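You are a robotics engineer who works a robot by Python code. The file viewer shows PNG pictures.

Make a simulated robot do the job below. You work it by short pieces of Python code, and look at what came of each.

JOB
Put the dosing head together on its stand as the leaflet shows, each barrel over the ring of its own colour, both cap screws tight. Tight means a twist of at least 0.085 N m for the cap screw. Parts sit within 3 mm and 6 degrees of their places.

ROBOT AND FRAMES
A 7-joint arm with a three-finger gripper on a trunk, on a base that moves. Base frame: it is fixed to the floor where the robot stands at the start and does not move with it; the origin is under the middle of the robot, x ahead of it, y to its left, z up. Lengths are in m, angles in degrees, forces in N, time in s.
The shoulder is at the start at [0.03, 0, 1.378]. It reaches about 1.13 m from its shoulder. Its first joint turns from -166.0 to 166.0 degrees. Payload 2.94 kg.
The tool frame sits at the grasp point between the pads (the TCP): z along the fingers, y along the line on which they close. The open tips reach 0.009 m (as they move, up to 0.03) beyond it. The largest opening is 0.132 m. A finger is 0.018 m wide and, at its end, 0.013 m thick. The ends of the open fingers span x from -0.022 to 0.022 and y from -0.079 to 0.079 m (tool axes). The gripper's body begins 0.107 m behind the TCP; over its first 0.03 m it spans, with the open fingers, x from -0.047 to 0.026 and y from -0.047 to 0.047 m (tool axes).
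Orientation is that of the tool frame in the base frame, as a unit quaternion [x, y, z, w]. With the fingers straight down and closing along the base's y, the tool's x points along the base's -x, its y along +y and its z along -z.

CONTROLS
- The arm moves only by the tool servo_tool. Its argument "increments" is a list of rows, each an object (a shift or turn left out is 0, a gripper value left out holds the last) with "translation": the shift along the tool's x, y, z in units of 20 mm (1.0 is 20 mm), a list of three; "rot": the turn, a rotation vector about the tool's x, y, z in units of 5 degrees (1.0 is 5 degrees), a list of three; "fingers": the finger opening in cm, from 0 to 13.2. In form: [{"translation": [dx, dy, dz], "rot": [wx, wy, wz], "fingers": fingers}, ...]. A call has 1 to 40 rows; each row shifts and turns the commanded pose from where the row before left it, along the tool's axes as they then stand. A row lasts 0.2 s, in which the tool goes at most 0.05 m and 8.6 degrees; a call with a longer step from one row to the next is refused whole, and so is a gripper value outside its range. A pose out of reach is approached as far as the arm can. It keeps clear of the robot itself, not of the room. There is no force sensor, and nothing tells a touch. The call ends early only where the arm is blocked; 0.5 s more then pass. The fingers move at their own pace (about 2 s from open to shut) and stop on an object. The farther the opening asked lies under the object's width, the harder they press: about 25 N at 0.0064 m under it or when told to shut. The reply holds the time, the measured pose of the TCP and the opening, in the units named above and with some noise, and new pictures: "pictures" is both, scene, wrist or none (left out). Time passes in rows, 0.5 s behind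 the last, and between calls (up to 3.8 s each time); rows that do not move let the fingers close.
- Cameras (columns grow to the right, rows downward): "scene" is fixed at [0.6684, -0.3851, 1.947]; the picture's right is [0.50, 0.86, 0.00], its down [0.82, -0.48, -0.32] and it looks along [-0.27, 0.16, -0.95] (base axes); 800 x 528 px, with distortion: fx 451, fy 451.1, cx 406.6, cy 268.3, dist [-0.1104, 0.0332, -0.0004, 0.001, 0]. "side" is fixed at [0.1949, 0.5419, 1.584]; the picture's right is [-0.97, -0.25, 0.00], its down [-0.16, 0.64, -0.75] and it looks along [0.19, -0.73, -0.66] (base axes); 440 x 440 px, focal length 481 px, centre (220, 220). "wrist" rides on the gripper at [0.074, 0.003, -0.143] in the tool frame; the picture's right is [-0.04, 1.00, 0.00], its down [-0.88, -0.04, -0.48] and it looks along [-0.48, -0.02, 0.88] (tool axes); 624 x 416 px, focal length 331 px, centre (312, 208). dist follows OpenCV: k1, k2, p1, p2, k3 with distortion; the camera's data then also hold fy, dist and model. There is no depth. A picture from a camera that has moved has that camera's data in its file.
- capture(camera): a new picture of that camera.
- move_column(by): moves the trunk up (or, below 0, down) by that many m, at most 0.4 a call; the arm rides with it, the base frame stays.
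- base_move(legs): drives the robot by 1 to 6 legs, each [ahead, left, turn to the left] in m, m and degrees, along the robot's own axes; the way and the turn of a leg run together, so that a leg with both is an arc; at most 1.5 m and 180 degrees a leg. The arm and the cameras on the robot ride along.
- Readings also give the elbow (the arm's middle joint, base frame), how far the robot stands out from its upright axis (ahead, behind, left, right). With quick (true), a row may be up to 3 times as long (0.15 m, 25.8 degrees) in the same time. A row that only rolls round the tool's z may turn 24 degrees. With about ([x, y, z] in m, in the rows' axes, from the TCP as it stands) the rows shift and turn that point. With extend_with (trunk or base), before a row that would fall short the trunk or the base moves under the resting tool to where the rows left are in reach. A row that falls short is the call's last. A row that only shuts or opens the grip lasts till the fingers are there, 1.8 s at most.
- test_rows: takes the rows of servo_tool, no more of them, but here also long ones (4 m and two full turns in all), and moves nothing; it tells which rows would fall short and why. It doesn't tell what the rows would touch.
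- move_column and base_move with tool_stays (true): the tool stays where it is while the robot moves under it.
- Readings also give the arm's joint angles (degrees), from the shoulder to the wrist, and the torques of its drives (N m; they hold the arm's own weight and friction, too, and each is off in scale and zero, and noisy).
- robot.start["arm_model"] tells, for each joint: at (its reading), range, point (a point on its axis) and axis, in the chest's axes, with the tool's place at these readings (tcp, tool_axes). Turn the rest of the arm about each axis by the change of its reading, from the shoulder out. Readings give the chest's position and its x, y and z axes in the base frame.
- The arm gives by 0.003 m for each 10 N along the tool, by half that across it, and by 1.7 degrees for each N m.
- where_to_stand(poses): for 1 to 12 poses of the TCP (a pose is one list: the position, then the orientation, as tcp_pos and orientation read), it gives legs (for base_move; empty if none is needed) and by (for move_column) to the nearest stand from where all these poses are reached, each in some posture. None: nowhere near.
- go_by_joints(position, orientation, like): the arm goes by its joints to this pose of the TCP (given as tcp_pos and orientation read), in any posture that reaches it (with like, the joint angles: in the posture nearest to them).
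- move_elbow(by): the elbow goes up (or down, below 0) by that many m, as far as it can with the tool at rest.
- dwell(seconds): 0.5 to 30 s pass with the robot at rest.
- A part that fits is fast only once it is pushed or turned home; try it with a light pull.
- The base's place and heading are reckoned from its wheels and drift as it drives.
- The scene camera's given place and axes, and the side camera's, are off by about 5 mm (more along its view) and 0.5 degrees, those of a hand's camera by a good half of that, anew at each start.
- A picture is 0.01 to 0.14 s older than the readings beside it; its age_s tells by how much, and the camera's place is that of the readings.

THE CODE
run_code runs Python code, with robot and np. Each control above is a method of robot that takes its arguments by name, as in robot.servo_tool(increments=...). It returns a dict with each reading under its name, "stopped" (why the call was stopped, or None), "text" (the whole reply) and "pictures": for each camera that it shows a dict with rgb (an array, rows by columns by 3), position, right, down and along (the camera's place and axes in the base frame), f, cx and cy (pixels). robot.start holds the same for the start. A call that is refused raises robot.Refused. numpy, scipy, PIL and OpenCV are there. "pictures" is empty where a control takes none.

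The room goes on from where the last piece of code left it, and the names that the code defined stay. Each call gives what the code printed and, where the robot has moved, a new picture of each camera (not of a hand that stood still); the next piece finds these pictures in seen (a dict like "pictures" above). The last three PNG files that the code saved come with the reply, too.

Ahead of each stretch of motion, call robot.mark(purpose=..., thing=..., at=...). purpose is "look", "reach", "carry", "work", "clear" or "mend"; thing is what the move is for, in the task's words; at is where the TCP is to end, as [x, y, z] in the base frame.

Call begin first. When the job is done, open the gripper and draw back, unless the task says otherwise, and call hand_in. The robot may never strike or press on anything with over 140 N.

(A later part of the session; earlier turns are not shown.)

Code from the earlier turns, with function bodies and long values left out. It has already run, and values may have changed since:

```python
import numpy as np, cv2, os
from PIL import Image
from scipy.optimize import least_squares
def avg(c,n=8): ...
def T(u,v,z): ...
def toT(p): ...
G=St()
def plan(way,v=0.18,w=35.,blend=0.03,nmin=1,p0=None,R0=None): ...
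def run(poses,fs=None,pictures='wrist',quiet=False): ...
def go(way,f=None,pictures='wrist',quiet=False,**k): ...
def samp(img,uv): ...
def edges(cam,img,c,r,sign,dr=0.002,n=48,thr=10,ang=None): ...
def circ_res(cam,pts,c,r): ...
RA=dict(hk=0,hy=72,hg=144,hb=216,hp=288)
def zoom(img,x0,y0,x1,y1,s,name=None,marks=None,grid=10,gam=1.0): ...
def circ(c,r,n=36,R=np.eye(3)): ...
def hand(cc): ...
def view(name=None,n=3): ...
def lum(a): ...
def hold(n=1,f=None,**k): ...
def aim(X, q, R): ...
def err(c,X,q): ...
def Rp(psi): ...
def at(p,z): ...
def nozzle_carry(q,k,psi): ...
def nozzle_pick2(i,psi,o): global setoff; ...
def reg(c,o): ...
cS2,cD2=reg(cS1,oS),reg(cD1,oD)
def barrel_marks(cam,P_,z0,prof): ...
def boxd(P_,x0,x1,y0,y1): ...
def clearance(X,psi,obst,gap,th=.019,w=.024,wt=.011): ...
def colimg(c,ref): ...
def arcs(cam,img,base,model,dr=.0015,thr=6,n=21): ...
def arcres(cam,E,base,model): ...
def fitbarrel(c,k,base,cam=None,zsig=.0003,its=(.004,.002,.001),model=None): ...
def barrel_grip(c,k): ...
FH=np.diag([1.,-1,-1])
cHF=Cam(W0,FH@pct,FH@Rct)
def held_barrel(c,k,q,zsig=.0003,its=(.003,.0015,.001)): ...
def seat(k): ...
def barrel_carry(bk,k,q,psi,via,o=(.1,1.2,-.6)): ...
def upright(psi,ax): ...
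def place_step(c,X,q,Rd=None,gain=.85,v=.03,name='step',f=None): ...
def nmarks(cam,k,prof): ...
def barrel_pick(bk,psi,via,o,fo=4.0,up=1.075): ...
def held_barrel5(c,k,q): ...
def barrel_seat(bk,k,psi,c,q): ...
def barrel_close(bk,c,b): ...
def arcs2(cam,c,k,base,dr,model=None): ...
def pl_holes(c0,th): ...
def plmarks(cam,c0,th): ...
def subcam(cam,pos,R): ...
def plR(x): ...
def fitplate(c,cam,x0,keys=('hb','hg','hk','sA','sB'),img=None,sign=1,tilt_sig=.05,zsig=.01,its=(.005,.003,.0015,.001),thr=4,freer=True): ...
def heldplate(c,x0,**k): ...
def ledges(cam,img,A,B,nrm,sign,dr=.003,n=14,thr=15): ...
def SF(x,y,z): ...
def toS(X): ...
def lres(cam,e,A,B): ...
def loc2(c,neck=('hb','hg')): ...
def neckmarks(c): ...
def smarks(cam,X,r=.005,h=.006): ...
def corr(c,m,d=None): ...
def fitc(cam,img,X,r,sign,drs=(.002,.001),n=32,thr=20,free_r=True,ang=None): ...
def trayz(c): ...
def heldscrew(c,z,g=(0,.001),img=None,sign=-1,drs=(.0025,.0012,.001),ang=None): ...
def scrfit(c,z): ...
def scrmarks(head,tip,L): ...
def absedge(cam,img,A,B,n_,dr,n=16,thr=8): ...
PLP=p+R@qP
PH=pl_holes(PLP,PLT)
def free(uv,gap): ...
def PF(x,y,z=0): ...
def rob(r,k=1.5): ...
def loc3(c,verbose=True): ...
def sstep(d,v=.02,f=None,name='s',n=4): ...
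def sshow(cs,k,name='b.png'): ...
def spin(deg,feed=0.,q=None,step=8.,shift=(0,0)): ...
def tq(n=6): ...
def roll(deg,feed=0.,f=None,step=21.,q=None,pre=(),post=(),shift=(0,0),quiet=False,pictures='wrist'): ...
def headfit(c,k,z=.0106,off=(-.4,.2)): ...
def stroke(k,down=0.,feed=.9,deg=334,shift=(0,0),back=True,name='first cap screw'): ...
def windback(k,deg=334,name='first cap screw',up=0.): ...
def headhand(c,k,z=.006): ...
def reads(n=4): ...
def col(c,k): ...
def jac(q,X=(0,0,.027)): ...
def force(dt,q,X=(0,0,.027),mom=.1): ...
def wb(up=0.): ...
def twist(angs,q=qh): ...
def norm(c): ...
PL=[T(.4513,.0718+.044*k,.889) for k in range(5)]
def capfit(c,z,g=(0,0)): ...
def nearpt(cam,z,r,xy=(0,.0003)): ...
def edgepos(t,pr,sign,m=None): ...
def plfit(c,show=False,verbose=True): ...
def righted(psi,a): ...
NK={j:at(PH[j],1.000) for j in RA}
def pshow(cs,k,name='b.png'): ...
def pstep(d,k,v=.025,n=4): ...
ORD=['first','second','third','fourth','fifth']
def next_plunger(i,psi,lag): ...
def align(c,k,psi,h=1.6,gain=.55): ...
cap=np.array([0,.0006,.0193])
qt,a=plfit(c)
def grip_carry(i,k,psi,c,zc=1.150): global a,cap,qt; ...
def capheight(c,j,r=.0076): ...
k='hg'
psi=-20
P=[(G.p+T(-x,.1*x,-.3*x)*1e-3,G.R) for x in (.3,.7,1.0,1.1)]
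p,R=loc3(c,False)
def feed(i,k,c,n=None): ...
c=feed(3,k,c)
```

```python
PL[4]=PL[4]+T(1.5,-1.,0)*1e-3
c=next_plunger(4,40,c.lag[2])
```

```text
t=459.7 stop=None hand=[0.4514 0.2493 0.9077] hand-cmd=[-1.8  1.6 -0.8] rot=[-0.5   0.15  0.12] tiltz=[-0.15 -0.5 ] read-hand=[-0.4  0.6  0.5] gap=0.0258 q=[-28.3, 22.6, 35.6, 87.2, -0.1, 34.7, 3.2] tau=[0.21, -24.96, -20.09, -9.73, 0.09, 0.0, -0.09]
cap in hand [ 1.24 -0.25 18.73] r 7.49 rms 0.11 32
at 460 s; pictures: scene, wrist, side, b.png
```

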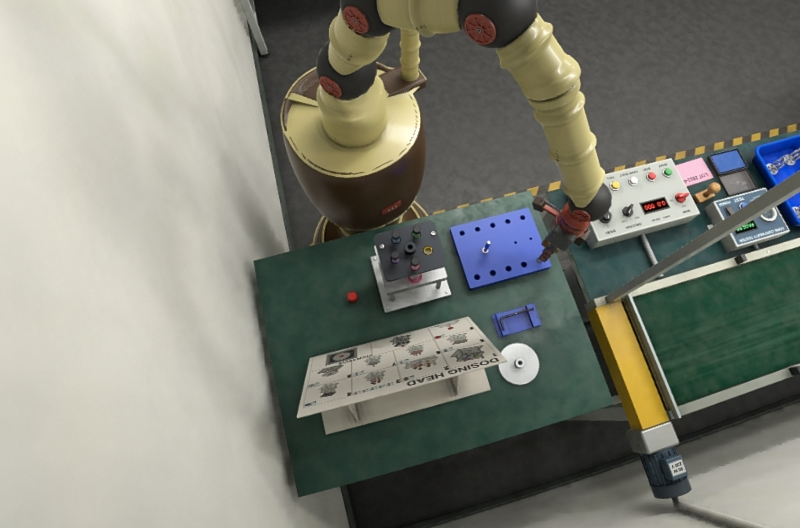

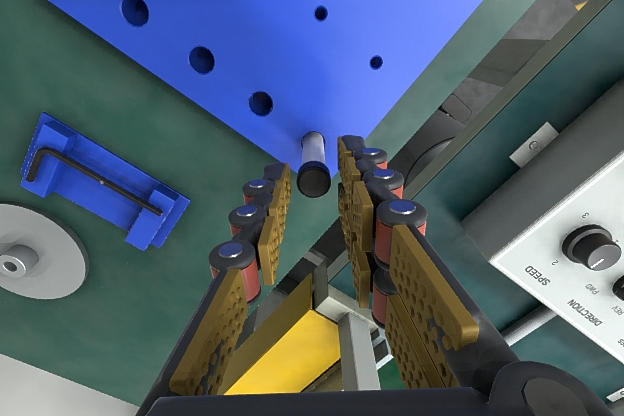

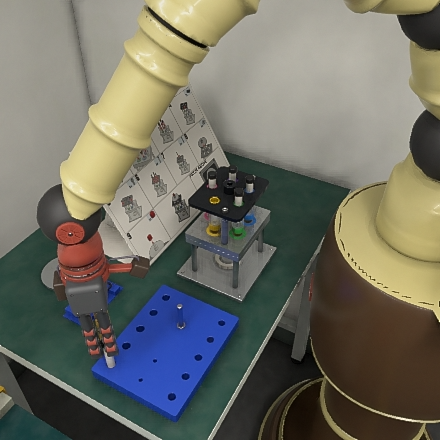

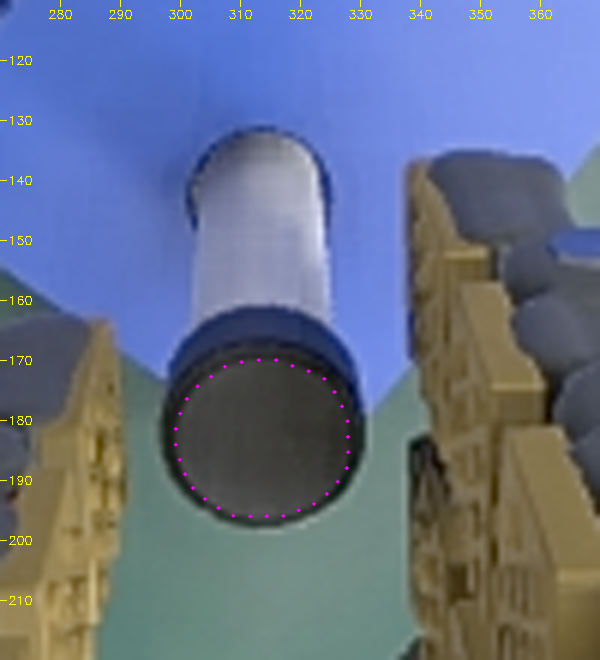

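```python
OFF=T(-1.6,-1.1,0)*1e-3
k='hy'; psi=42; c=grip_carry(4,k,psi,c,zc=1.135)
```

```text
gap 0.017
cap in hand [-0.23  0.23 19.21] r 7.53 rms 0.12 30
cap [-0.0004  0.0002  0.0192]
t=465.3 stop=None hand=[ 0.4119 -0.0571  1.1143] hand-cmd=[0.8 0.1 0.6] rot=[-0.26  0.34  0.3 ] tiltz=[-0.34 -0.26] read-hand=[-1.6  0.5  0.3] gap=0.0169 q=[2.1, -14.5, 30.7, 115.2, -0.1, 48.8, -29.5] tau=[0.19, -12.43, -16.59, -11.98, 0.09, -0.02, 0.02]
loc3 {'F': 11, 'Bk': 7, 'L': 9, 'R': 0} {'hk': 13, 'hy': 14, 'hb': 12, 'hp': 14} d [-0.64  0.48 -0.09] [0.06 0.04 0.09] med 0.74 hand [ 0.4111 -0.0564  1.1142] tilt [-0.39 -0.21] hand-cmd [-0.05  0.74  0.53]
white end [-1.5   0.42 97.21] r 7.24 med 0.1 lean deg [-0.79  0.14]
part-target mm [1.57 2.42 8.02]
at 465 s; pictures: scene, wrist, side, b.png
```

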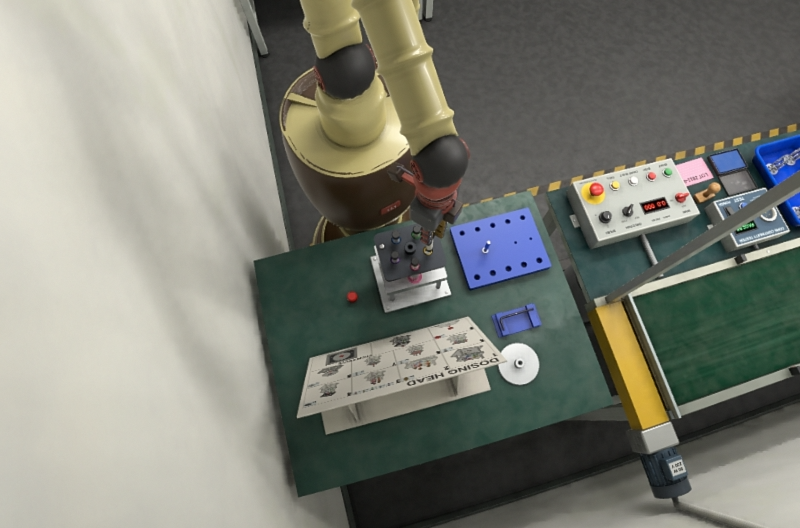

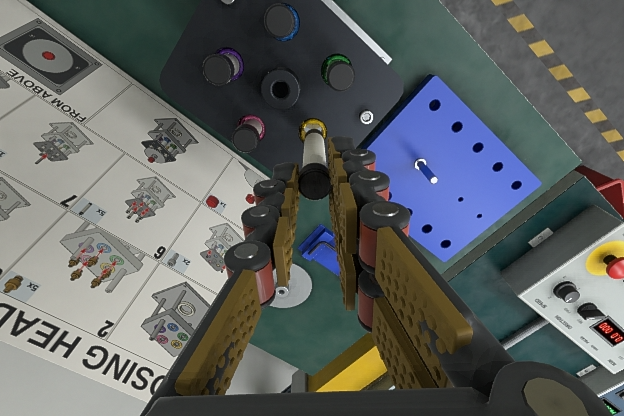

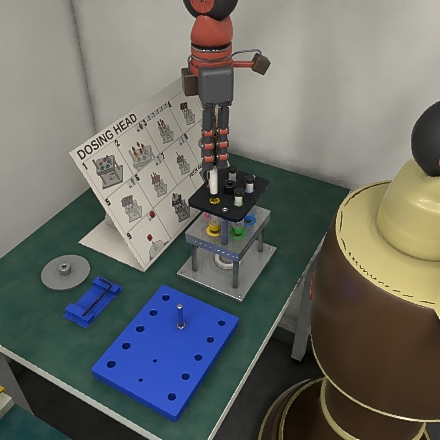

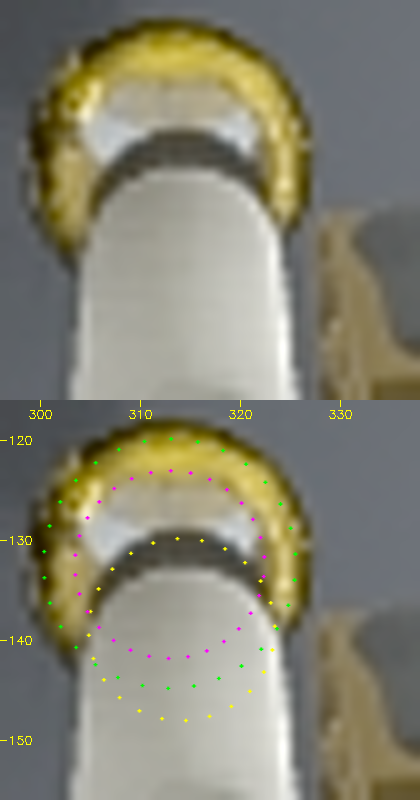

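```python
c=align(c,k,psi); pshow([c],k)
if np.hypot(*c.e[:2])<1.5: c=feed(4,k,c)
```

```text
466.1 None tip-neck [0.31 0.72 1.23] hand-cmd [-0.58 -0.09  0.15] axis [0.09 0.31] [0.49, -12.17, -16.11, -11.43, 0.09, 0.06, 0.01]
[-0.15  0.2  -3.15] [-1.26 -0.01  2.5 ] [-1.96 -0.54 -0.22]
did not enter
at 468 s; pictures: scene, wrist, side, b.png
```

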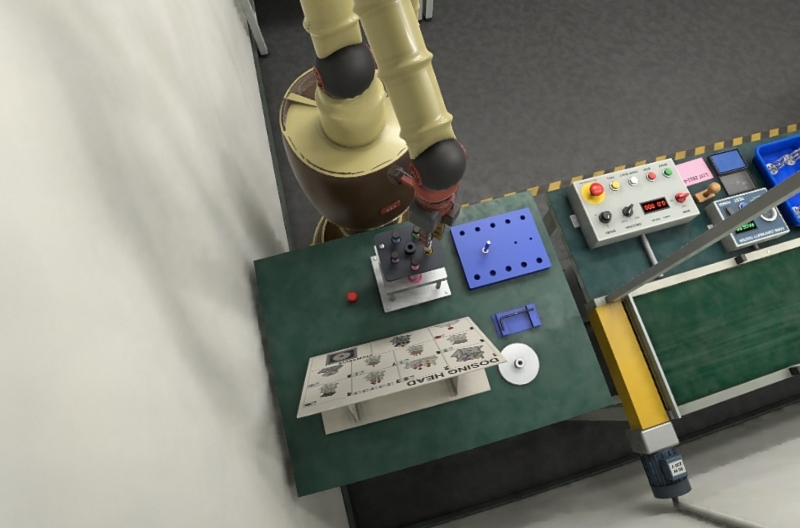

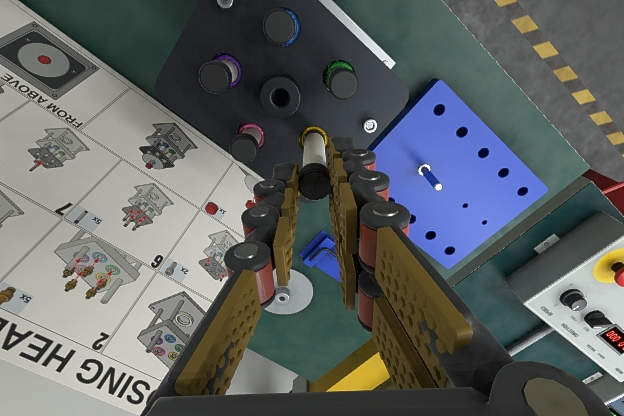

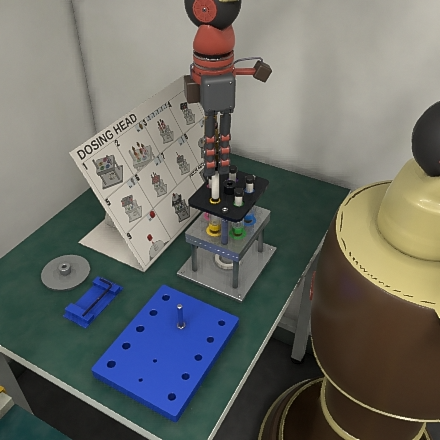

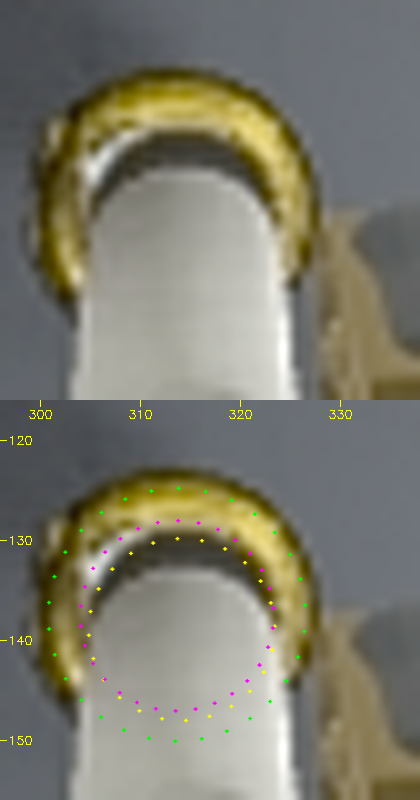

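```python
f0=c.tau; c=pstep([0,0,-7],k); print(force(c.tau-f0,c.q)[:3]); pshow([c],k)
if c.e[2]<-8:
    robot.mark(purpose='work',thing='fifth plunger (push home)',at=[float(x) for x in G.p+[0,0,(-59-c.e[2])*1e-3]])
    dz=-57.3-c.e[2]+c.lag[2]*.7; P=plan([(G.p+[0,0,(dz+4)*1e-3],None)],v=.055)[:-1]+[(G.p+[0,0,(dz+x)*1e-3],G.R) for x in (3,.5,-1.8,-3.5)]
    r=run(P,quiet=True); c=view('p',4); p,R=loc3(c,False); c.tau=np.array(r['joint torques']); c.e=toT(p+R@qt-NK[k])*1e3; c.lag=toT(p-G.p)*1e3
    print(r['time'],r['stopped'],'tip-neck',np.round(c.e,2),'hand-cmd',np.round(c.lag,2),'force',force(c.tau-f0,c.q)[:3]); capfit(c,cap[2])
```

```text
469.3 None tip-neck [ -1.36  -1.37 -12.52] hand-cmd [-2.34 -1.36  0.13] axis [0.2  0.03] gap 0.0169 [0.02, -11.34, -15.36, -9.84, -0.06, 0.52, -0.01]
[ 0.41 -0.1  -1.  ]
471.5 None tip-neck [ -1.13  -0.52 -57.51] hand-cmd [-1.78 -0.36  3.32] force [ 1.35  0.4  -7.07]
cap in hand [-0.17  0.19 19.21] r 7.61 rms 0.14 25
at 471 s; pictures: scene, wrist, side, b.png
```

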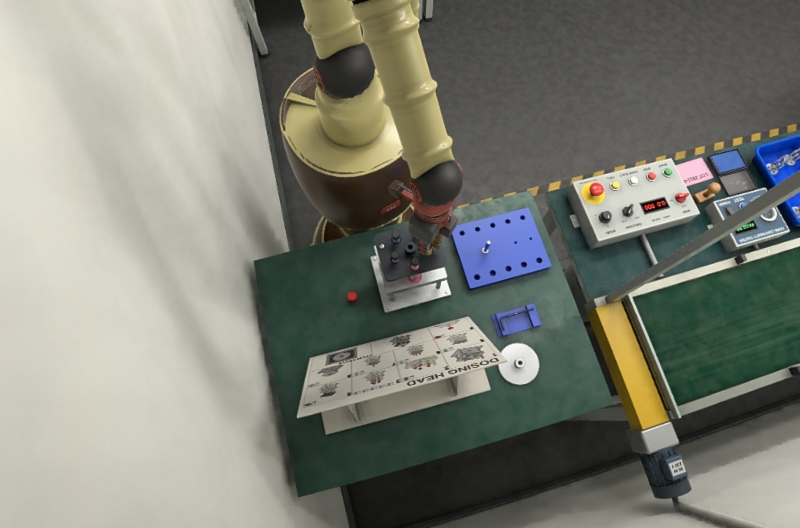

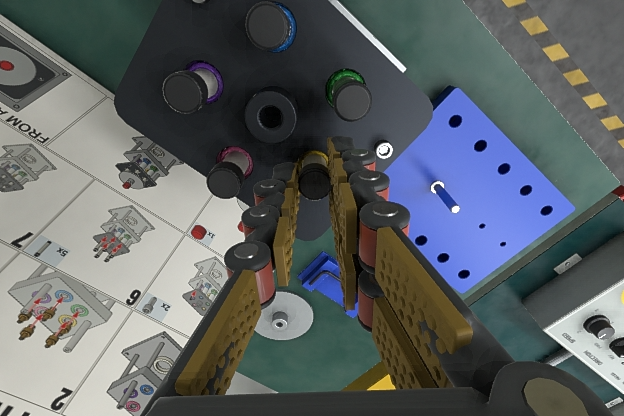

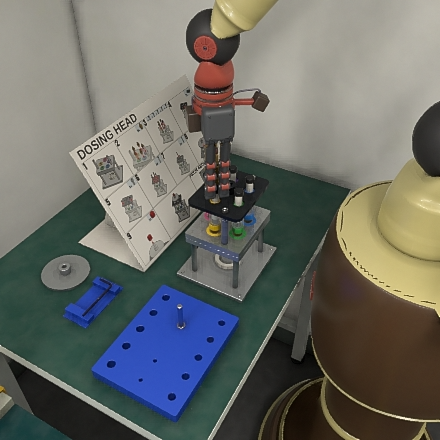

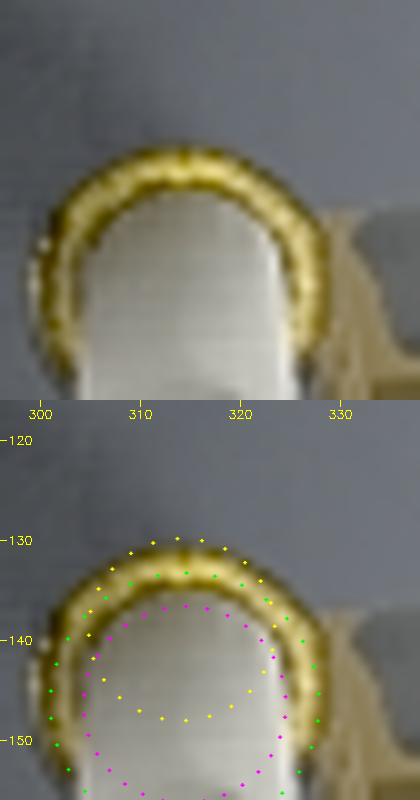

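```python
byname=lambda n:[v for v in G.views if v.name==n]
v=byname('P3 at')[0]; a1=zoom(v.rgb,95,25,195,90,6,gam=.8)
v=byname('P0 hover')[0]; a2=zoom(v.rgb,165,40,265,105,6,gam=.8)
v=byname('P1 at')[0]; a3=zoom(v.rgb,260,12,360,77,6,gam=.8)
v=G.views[-1]; a4=zoom(v.rgb,220,80,320,145,6,gam=.45)
Image.fromarray(np.vstack([np.hstack([a1,a2]),np.hstack([a3,a4])])).save('a.png')
v=byname('tighten')[-1]; b1=np.array(Image.fromarray(v.rgb[245:350,465:570]).resize((630,630),Image.LANCZOS).rotate(125,Image.BICUBIC))
v=byname('P2 at')[0]; b2=np.array(Image.fromarray(v.rgb[250:375,0:125]).resize((630,630),Image.LANCZOS).rotate(180,Image.BICUBIC))
Image.fromarray(np.hstack([b1,b2])).save('b.png')
v=G.views[0]; Image.fromarray(v.rgb).resize((1248,832),Image.LANCZOS).save('c.png')
```

```text
at 471 s; pictures: a.png, b.png, c.png
```

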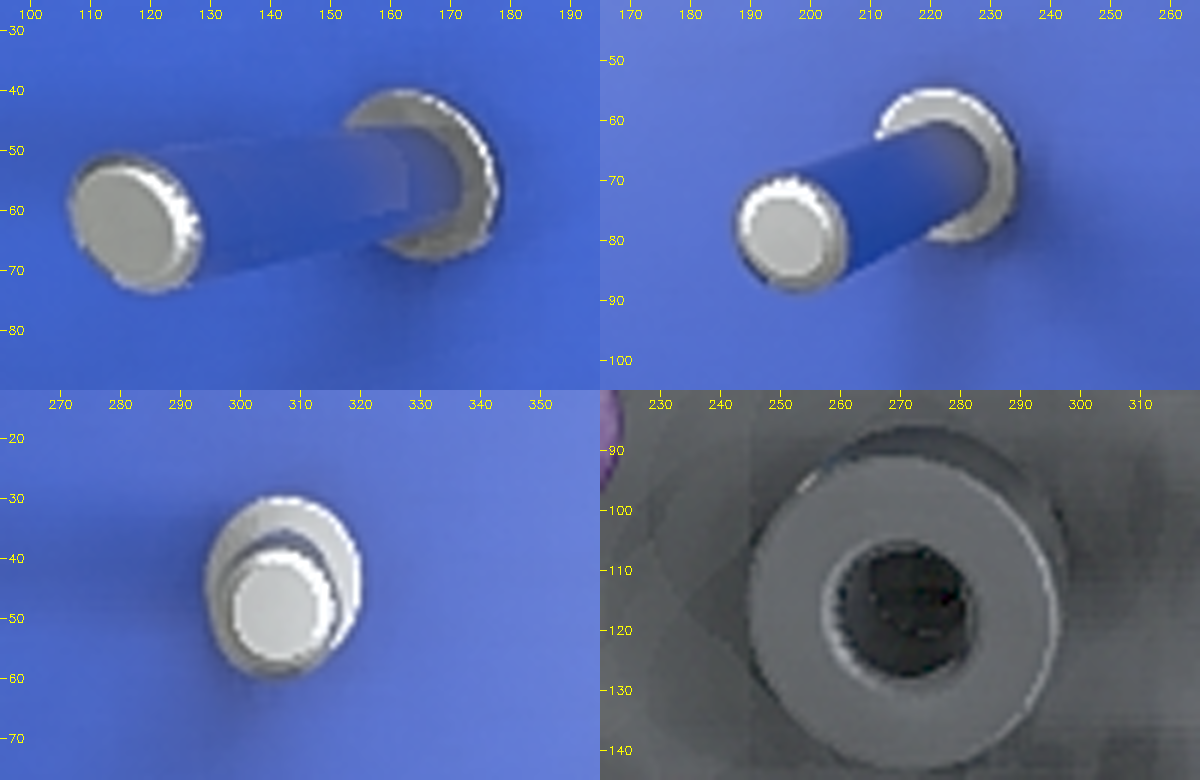

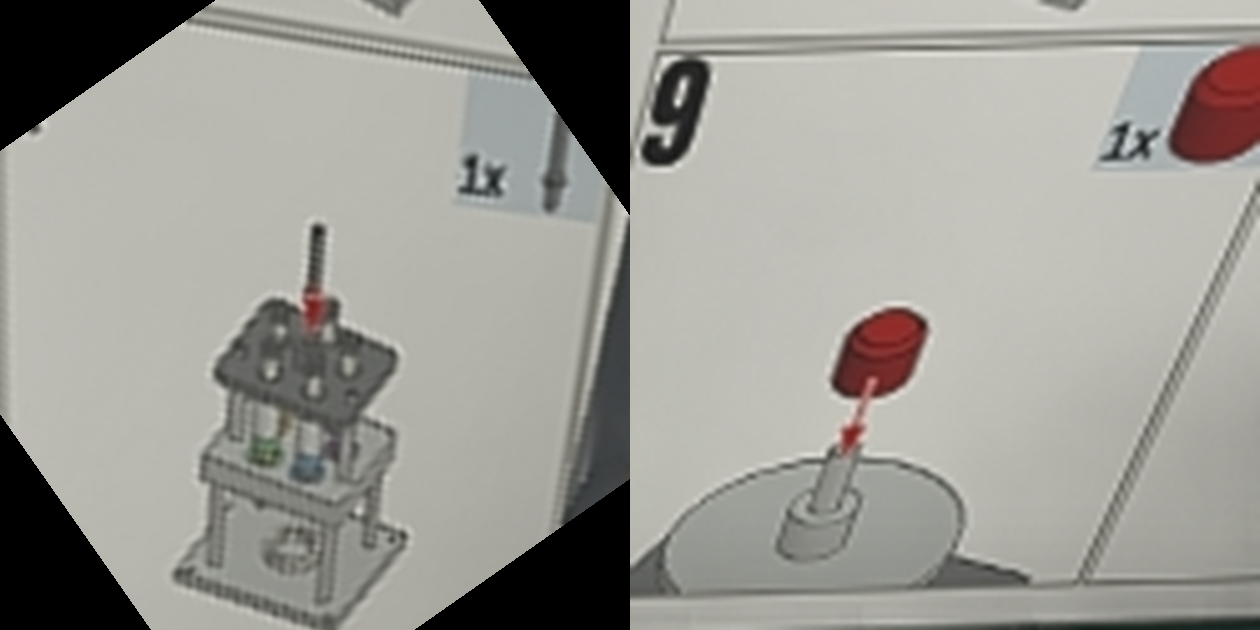

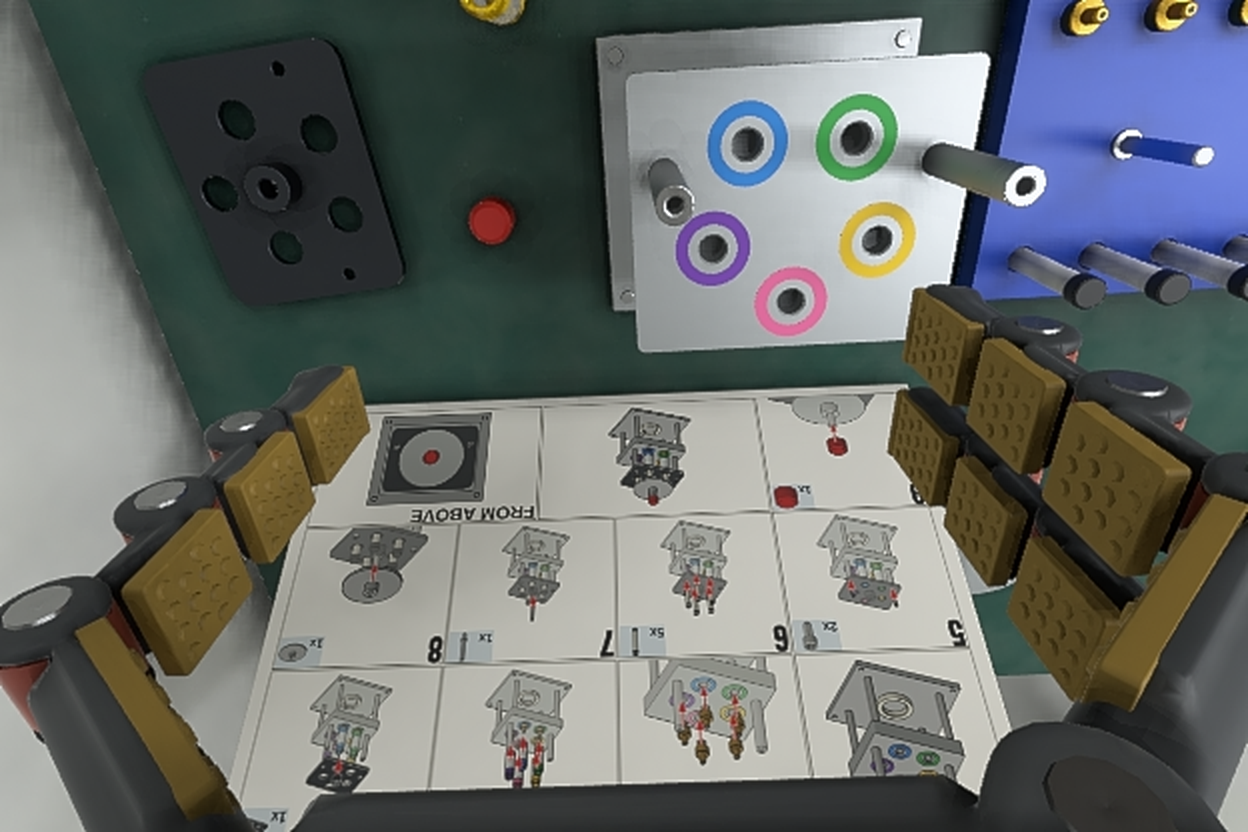

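```python
def multi(obs,X0,r0,label):
    def f(x): return np.concatenate([circ_res(cam,e,x[:3],x[3]) for cam,e in obs])
    s=least_squares(f,np.r_[X0,r0],loss='soft_l1',f_scale=.4,x_scale=1e-3); print(label,toT(s.x[:3]),'r',round(s.x[3]*1e3,2),'med',round(np.median(abs(s.fun)),2),len(obs)); return s.x
vs=[byname(n)[0] for n in('P0 hover','P0 at','P0 out','P1 at','P2 at','P3 at')]+[G.views[i] for i in(107,108,111,113)]
obs=[];ob2=[]
for v in vs:
    img=v.f32[...,0]
    h=fitc(v.cc,img,G.L['rod'],.0047,-1,drs=(.003,.0015,.001))
    if h is not None: obs.append((v.cc,h[3])); print(v.name,toT(h[0]),round(h[1]*1e3,2),round(h[2],2))
    h=fitc(v.cc,img,at(G.L['rod'],.8225),.008,-1,drs=(.003,.0015,.001))
    if h is not None: ob2.append((v.cc,h[3])); print('    collar',toT(h[0]),round(h[1]*1e3,2),round(h[2],2),len(h[3]))
xr=multi(obs,G.L['rod'],.005,'rod top'); xc=multi(ob2,at(G.L['rod'],.8225),.008,'collar')
obs=[];ob2=[]
for v in [G.views[i] for i in(107,108,109,111,113)]+byname('sA hover')+byname('tighten')[-2:]:
    h=fitc(v.cc,lum(v.f32),at(PLP,1.02),.0058,1,drs=(.002,.0012,.001),thr=6)
    if h is not None: obs.append((v.cc,h[3])); print(v.name,'bore',toT(h[0]),round(h[1]*1e3,2),round(h[2],2),len(h[3]))
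xb=multi(obs,at(PLP,1.02),.0058,'bore')
```

```text
P0 hover [0.3869 0.1149 0.8788] 4.05 0.37
    collar [0.3868 0.1144 0.8225] 7.91 0.1 25
P0 at [0.3852 0.1152 0.8788] 3.89 0.27
    collar [0.3854 0.1147 0.8225] 7.96 0.09 24
P0 out [0.3862 0.1167 0.8788] 4.13 0.21
    collar [0.3861 0.1163 0.8225] 7.95 0.14 24
P1 at [0.3853 0.1169 0.8788] 5.53 0.34
    collar [0.3872 0.1166 0.8225] 7.65 0.38 32
P2 at [0.3867 0.115  0.8788] 4.46 0.59
    collar [0.3865 0.1156 0.8225] 8.01 0.13 24
P3 at [0.3864 0.1153 0.8788] 4.65 0.34
    collar [0.386  0.1154 0.8225] 8.06 0.14 25
scrB [0.3862 0.1157 0.8788] 4.19 0.12
    collar [0.3861 0.1159 0.8225] 7.99 0.13 24
scrB1 [0.3864 0.1162 0.8788] 4.04 0.11
    collar [0.3867 0.1159 0.8225] 7.92 0.12 25
scrB3 [0.386  0.1164 0.8788] 4.18 0.11
    collar [0.3861 0.1163 0.8225] 7.96 0.13 25
scrB5 [0.3858 0.116  0.8788] 4.19 0.11
    collar [0.3859 0.1159 0.8225] 7.88 0.09 25
rod top [0.3863 0.1156 0.8797] r 4.35 med 0.56 10
collar [0.3863 0.1157 0.8234] r 7.94 med 0.36 10
scrB bore [ 0.3987 -0.0963  1.02  ] 5.47 0.25 32
scrB1 bore [ 0.3967 -0.096   1.02  ] 5.14 0.15 32
scrB2 bore [ 0.3982 -0.0954  1.02  ] 5.21 0.29 32
scrB3 bore [ 0.3984 -0.096   1.02  ] 5.31 0.36 30
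scrB5 bore [ 0.3986 -0.096   1.02  ] 5.44 0.25 32
sA hover bore [ 0.3977 -0.0965  1.02  ] 6.16 0.18 32
tighten bore [ 0.3973 -0.0968  1.02  ] 5.35 0.26 31
tighten bore [ 0.3973 -0.0967  1.02  ] 5.34 0.29 32
bore [ 0.3979 -0.0966  1.0184] r 5.4 med 0.42 8
at 471 s; pictures: none, as the robot has not moved
```

```python
ROD=T(.3863,.1157,.8795); qr=np.array([.0060,0,.012]); R0_=Rp(20)
tg=aim(ROD,qr,R0_)-T(-1.6,.2,0)*1e-3
up=G.p+[0,0,c.lag[2]*1e-3*.8]
robot.mark(purpose='clear',thing='fifth plunger',at=[float(x) for x in at(G.p,1.085)])
run([(up,G.R),(up,G.R)],[None,2.5],quiet=True,pictures='none')
way=[(at(G.p,1.09),G.R),(T(.40,.05,1.075),Rp(28)),(at(tg,1.0),R0_),(tg+[0,0,.03],R0_),(tg,R0_)]
robot.mark(purpose='reach',thing='guide rod',at=[float(x) for x in tg])
r=go(way,v=.14,w=42,blend=.03)
c=view('rod at',5); p,R=hand(c.cc)
def rodfit(c,zt,g=(.006,0),show=True):
    img=c.f32[...,0]
    h=fitc(cHF,img,FH@np.array([g[0],g[1],zt]),.0045,-1,drs=(.003,.0015,.001)); A=FH@h[0]
    h2=fitc(cHF,img,FH@np.array([A[0],A[1],zt+.0562]),.008,-1,drs=(.0025,.0012,.001),n=48); B=FH@h2[0]
    print('top',np.round(A*1e3,2),round(h[1]*1e3,2),round(h[2],2),len(h[3]),'collar',np.round(B*1e3,2),round(h2[1]*1e3,2),round(h2[2],2),len(h2[3]),'lean',np.round(np.degrees((B-A)[:2]/.0562),2))
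    if show: zoom(c.rgb,285,115,345,200,9,name='b.png',gam=.8,marks=[h[3],(h2[3],(255,0,0))])
    return A,B
A,B=rodfit(c,p[2]-.8795)
s=avg('side',12); L_=lum(s['f32'])
for j in RA:
    P_=cD2.proj(circ(at(PH[j],1.0207),.009,90)); n_=P_[P_[:,1].argmax()]; ys=np.arange(n_[1]-4,n_[1]+4,.1)
    print(j,np.round([edgepos(ys,samp(L_,np.c_[np.full_like(ys,n_[0]+dx),ys]),1)-n_[1] for dx in(-1,0,1)],2))
```

```text
t=476.6 stop=None hand=[0.3915 0.1146 0.8906] hand-cmd=[-2.1 -3.  -0.9] rot=[-0.16 -0.07  0.34] tiltz=[ 0.07 -0.16] read-hand=[-0.7  1.7  0.2] gap=0.0245 q=[-21.0, 8.9, 44.5, 104.2, -0.2, 22.2, 15.7] tau=[0.23, -20.07, -17.52, -7.04, 0.06, 0.04, 0.01]
top [ 5.05  1.7  11.1 ] 4.23 0.39 26 collar [ 4.59  1.9  67.3 ] 7.97 0.13 35 lean [-0.46  0.21]
hk [-0.72 -0.68 -0.77]
hy [-0.96 -0.95 -0.85]
hg [-0.96 -0.96 -0.96]
hb [-0.95 -0.95 -0.96]
hp [-0.82 -0.82 -1.02]
at 477 s; pictures: scene, wrist, side, b.png
```

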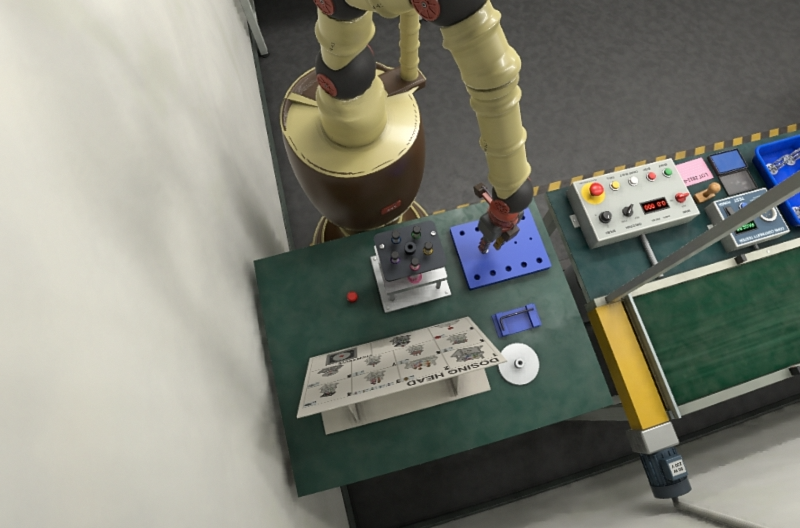

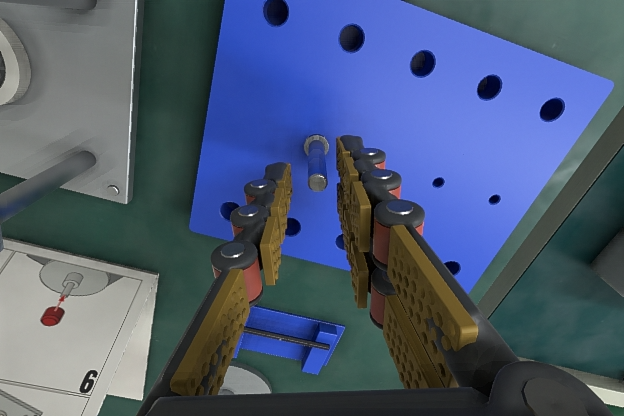

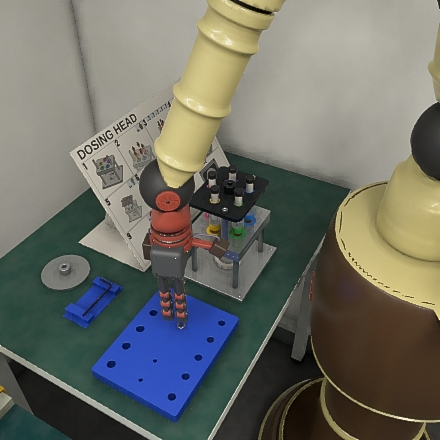

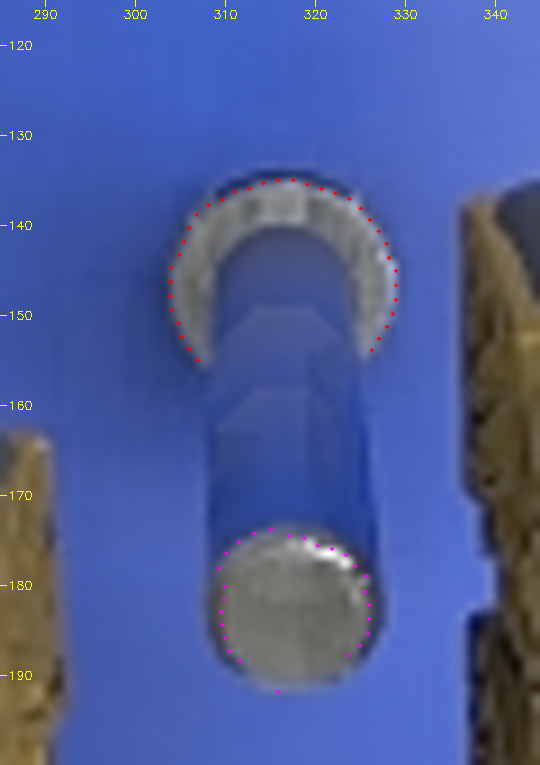

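```python
d=G.R@np.array([-.0010,.0012,0]); P=[(G.p+d*s,G.R) for s in(.4,.8,1.)]
r=run(P,[1.6,None,None],quiet=True); c=view('rod at2',5); A,B=rodfit(c,.0115)
if abs(B[0]-.0061)<.001 and abs(B[1])<.0013:
    r=hold(3,0.); c=view('rod grip',5); A,B=rodfit(c,.0115)
```

```text
top [ 6.67 -1.1  11.5 ] 4.66 0.38 25 collar [ 6.22 -0.38 67.7 ] 7.89 0.08 36 lean [-0.46  0.73]
t=479.7 stop=None hand=[0.3923 0.1171 0.8908] hand-cmd=[-1.7 -1.9 -0.7] rot=[-0.38  0.08  0.39] tiltz=[-0.08 -0.38] read-hand=[-0.6  0.9  1.3] gap=0.0101 q=[-21.3, 9.1, 44.3, 103.9, -0.4, 22.7, 16.2] tau=[0.42, -19.89, -18.1, -7.2, 0.06, 0.06, -0.01]
top [ 6.63  0.45 11.5 ] 5.39 0.22 19 collar [ 6.18 -0.23 67.7 ] 8.05 0.16 33 lean [-0.46 -0.69]
at 480 s; pictures: scene, wrist, side, b.png
```

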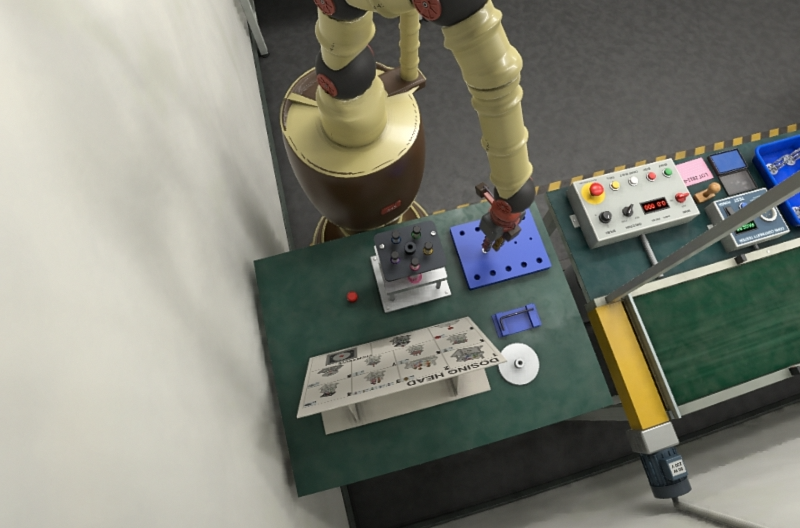

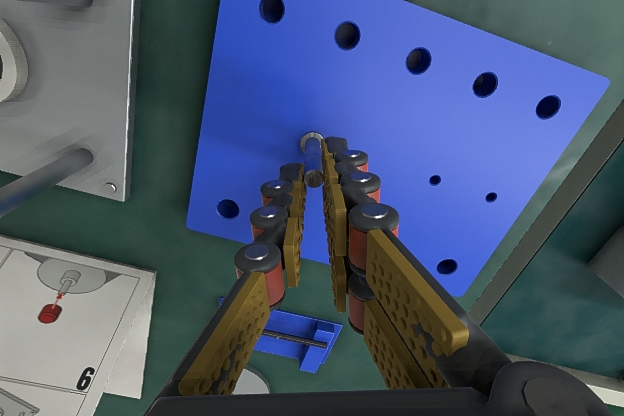

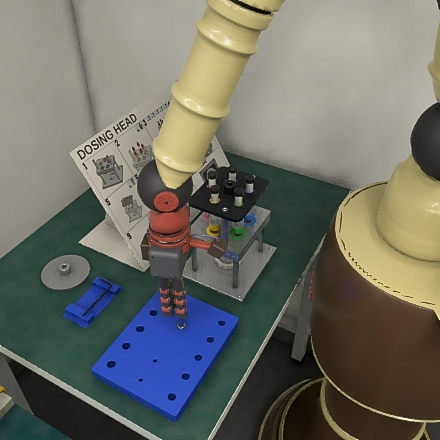

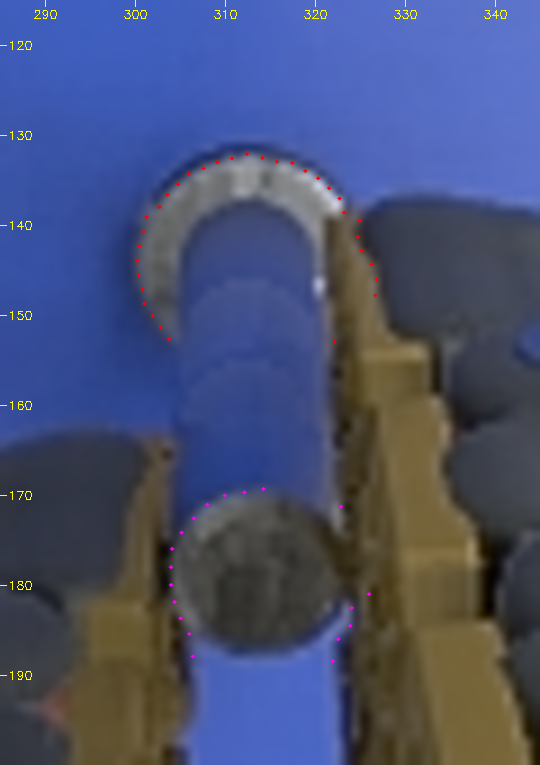

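```python
qc=np.array([.0062,-.0002,.0677]); HUB=at(PLP,1.019); Rt=Rp(20)
tg=aim(HUB+[0,0,.0305],qc,Rt)-T(-1.3,-.8,0)*1e-3
way=[(G.p+[0,0,.03],G.R),(at(G.p,1.03),G.R),(T(.397,.03,1.142),Rt),(at(tg,1.142),Rt),(tg,Rt)]
robot.mark(purpose='carry',thing='guide rod',at=[float(x) for x in tg-[0,0,.027]])
r=go(way,v=.15,blend=.025)
c=view('rod hover',6); loc3(c); A,B=rodfit(c,.0115); err(c,HUB,B)
zoom(c.rgb,285,105,345,165,12,name='b.png',gam=.6,marks=[(c.cc.proj(circ(HUB,.013,30)),(0,255,0)),c.cc.proj(circ(HUB,.0053,20))])
s=avg('side',12); p,R=hand(c.cc)
zoom(s['rgb'],205,140,255,200,14,name='a.png',gam=.7,marks=[cD2.proj(circ(p+R@B,.008,12)),(cD2.proj(circ(p+R@(B+[0,0,.02]),.005,12)),(0,255,0))])
```

```text
t=483.4 stop=None hand=[ 0.4036 -0.0924  1.119 ] hand-cmd=[-0.9  0.4  1.8] rot=[-0.28  0.1   0.36] tiltz=[-0.1  -0.28] read-hand=[-0.9 -1.1 -0.8] gap=0.0101 q=[7.3, -16.7, 30.4, 117.2, -0.3, 49.0, -12.6] tau=[0.73, -11.44, -16.41, -11.88, 0.18, -0.1, -0.1]
loc3 {'F': 23, 'Bk': 6, 'L': 14, 'R': 17} {'hb': 11, 'hp': 14} d [-0.34 -1.13 -2.81] [-0.11  0.06  0.05] med 0.78 hand [ 0.4032 -0.0937  1.1162] tilt [-0.13 -0.4 ] hand-cmd [-1.32 -0.98 -1.05]
top [ 6.82 -0.44 11.5 ] 4.71 0.38 20 collar [ 6.4  -0.21 67.7 ] 8.09 0.2 32 lean [-0.43  0.23]
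part-target mm [-0.34 -0.77 29.48]
at 483 s; pictures: scene, wrist, side, b.png, a.png
```

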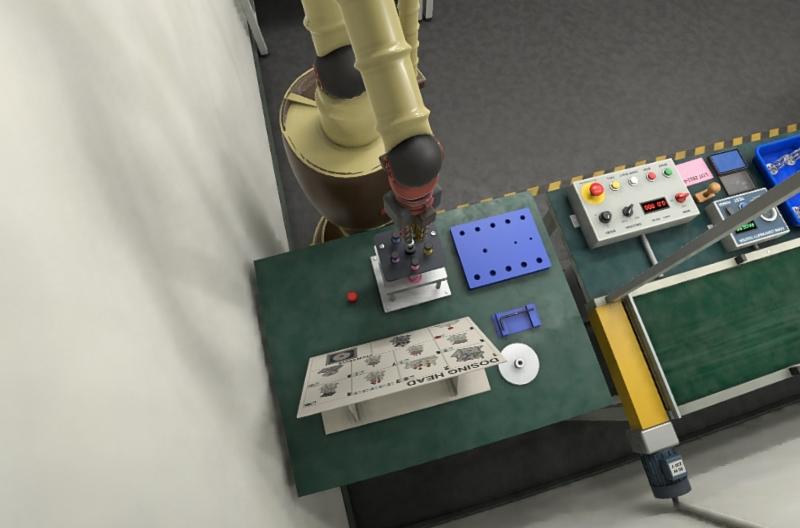

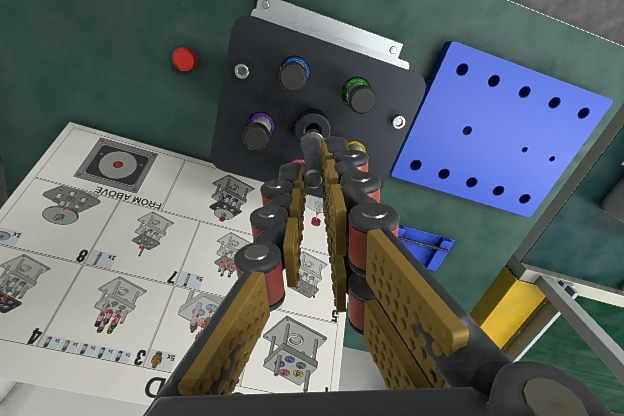

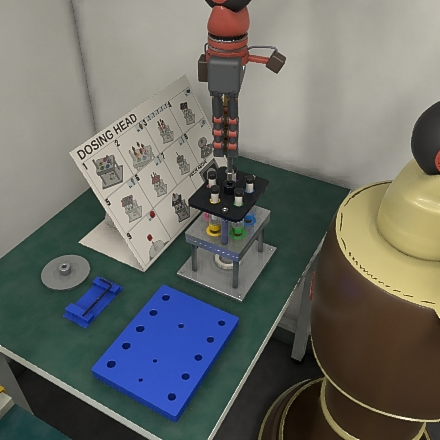

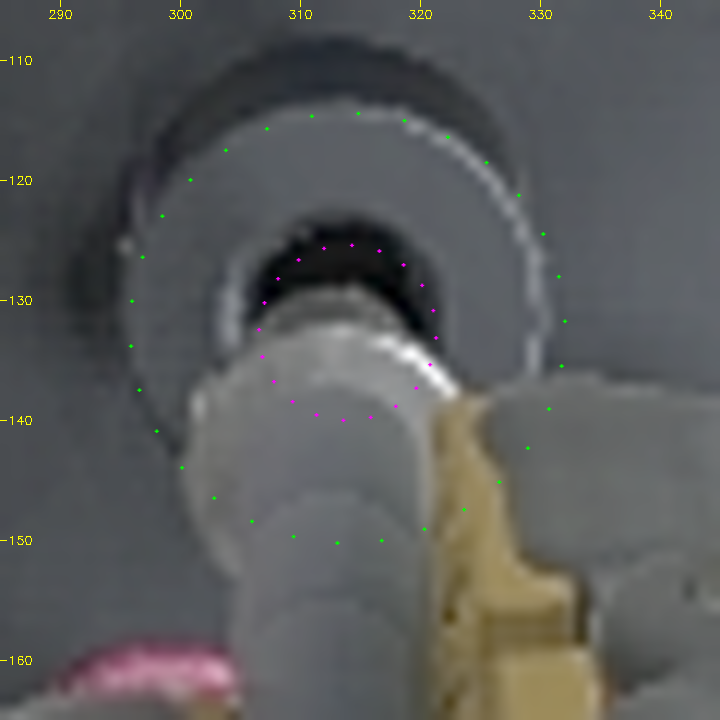

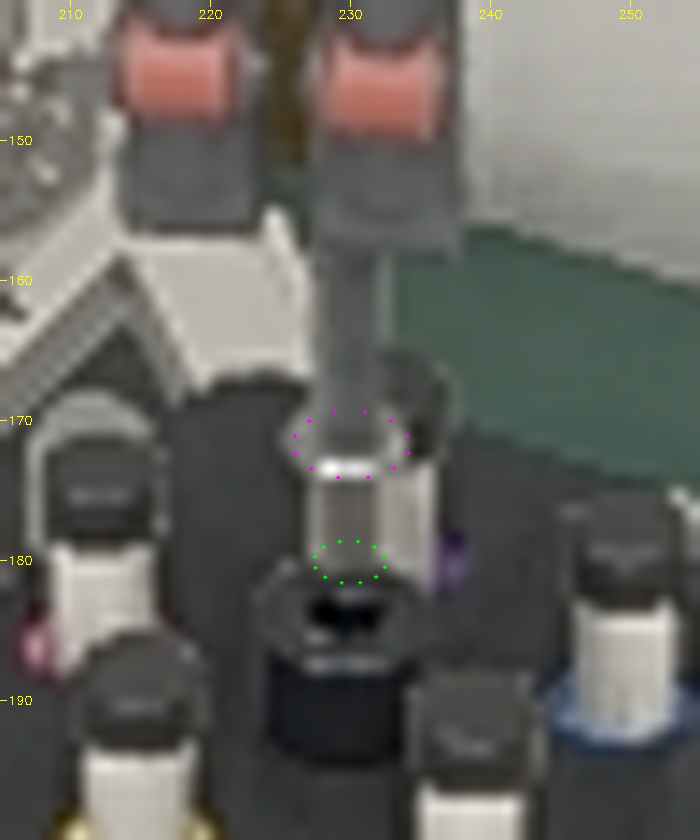

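```python
goodv=[G.views[i] for i in(107,108,109,111,113)]+byname('sA hover')+byname('tighten')[-4:]+byname('hp hover')+byname('wound back')[-3:]
obs=[];ims=[]
for v in goodv:
    e=edges(v.cc,lum(v.f32),at(PLP,1.019),.0128,-1,.0012,n=48,thr=5); e=e[free(e,v.gap)] if len(e) else e
    if len(e)>10: obs.append((v.cc,e))
    px=v.cc.proj(at(PLP,1.019)[None])[0].astype(int)
    if len(ims)<8 and px.min()>40: ims.append(zoom(v.rgb,px[0]-38,px[1]-38,px[0]+38,px[1]+38,4,gam=.5,grid=0,marks=[e]))
xh=multi(obs,at(PLP,1.019),.0128,'hub top')
Image.fromarray(np.vstack([np.hstack(ims[:4]),np.hstack(ims[4:8])])).save('a.png')
for kk in('sA','sB'):
    obs=[]
    for v in G.views:
        if not hasattr(v,'N') or v.name=='rod hover' or sum(len(x[1])>=20 for x in v.N.values())<3: continue
        idx=G.views.index(v)
        if idx<(G.views.index(byname('hp hover')[0]) if kk=='sA' else G.views.index(byname('sA hover')[0])): continue
        X=PH[kk]+[0,0,.006]; px=v.cc.proj(X[None])[0]
        if not(15<px[0]<609 and 15<px[1]<400) or not free(px+np.array([[-8,0],[8,0],[0,8]]),v.gap).all(): continue
        h=fitc(v.cc,lum(v.f32),X,.0046,-1,drs=(.002,.001))
        if h is not None and len(h[3])>24: obs.append((v.cc,h[3])); print(kk,v.name,np.round(toT(h[0]-PH[kk])*1e3,2),round(h[1]*1e3,2),round(h[2],2))
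```

```text
hub top [ 0.3976 -0.0964  1.0191] r 12.75 med 0.52 13
sB sA hover [-0.4   0.39  6.  ] 4.71 0.11
sB s [-0.48  0.26  6.  ] 4.77 0.13
sB s [-0.42  0.33  6.  ] 4.71 0.18
sB s [-0.39  0.3   6.  ] 4.74 0.09
sB end of stroke [-0.32  0.46  6.  ] 4.67 0.17
sB wound back [-0.34  0.28  6.  ] 4.72 0.15
sB end of stroke [-0.35  0.48  6.  ] 4.69 0.1
sB wound back [-0.4   0.23  6.  ] 4.71 0.1
sB off-centre [-0.39  0.34  6.  ] 4.79 0.11
sB off-centre grip [-0.41  0.33  6.  ] 4.73 0.14
sB s [-0.45  0.34  6.  ] 4.71 0.16
sB s [-0.42  0.34  6.  ] 4.71 0.09
sB s [-0.43  0.38  6.  ] 4.76 0.12
sB s [-0.35  0.28  6.  ] 4.71 0.13
sB pressed [-0.29  0.33  6.  ] 4.75 0.1
sB end of stroke [-0.32  0.41  6.  ] 4.71 0.12
sB wound back [-0.47  0.31  6.  ] 4.71 0.07
sB end of stroke [-0.39  0.4   6.  ] 4.69 0.08
sB wound back [-0.34  0.29  6.  ] 4.73 0.12
sB end of stroke [-0.38  0.4   6.  ] 4.7 0.09
sB off-centre [-0.43  0.27  6.  ] 4.66 0.17
sB tighten [-0.56  0.49  6.  ] 4.6 0.1
at 483 s; pictures: a.png
```

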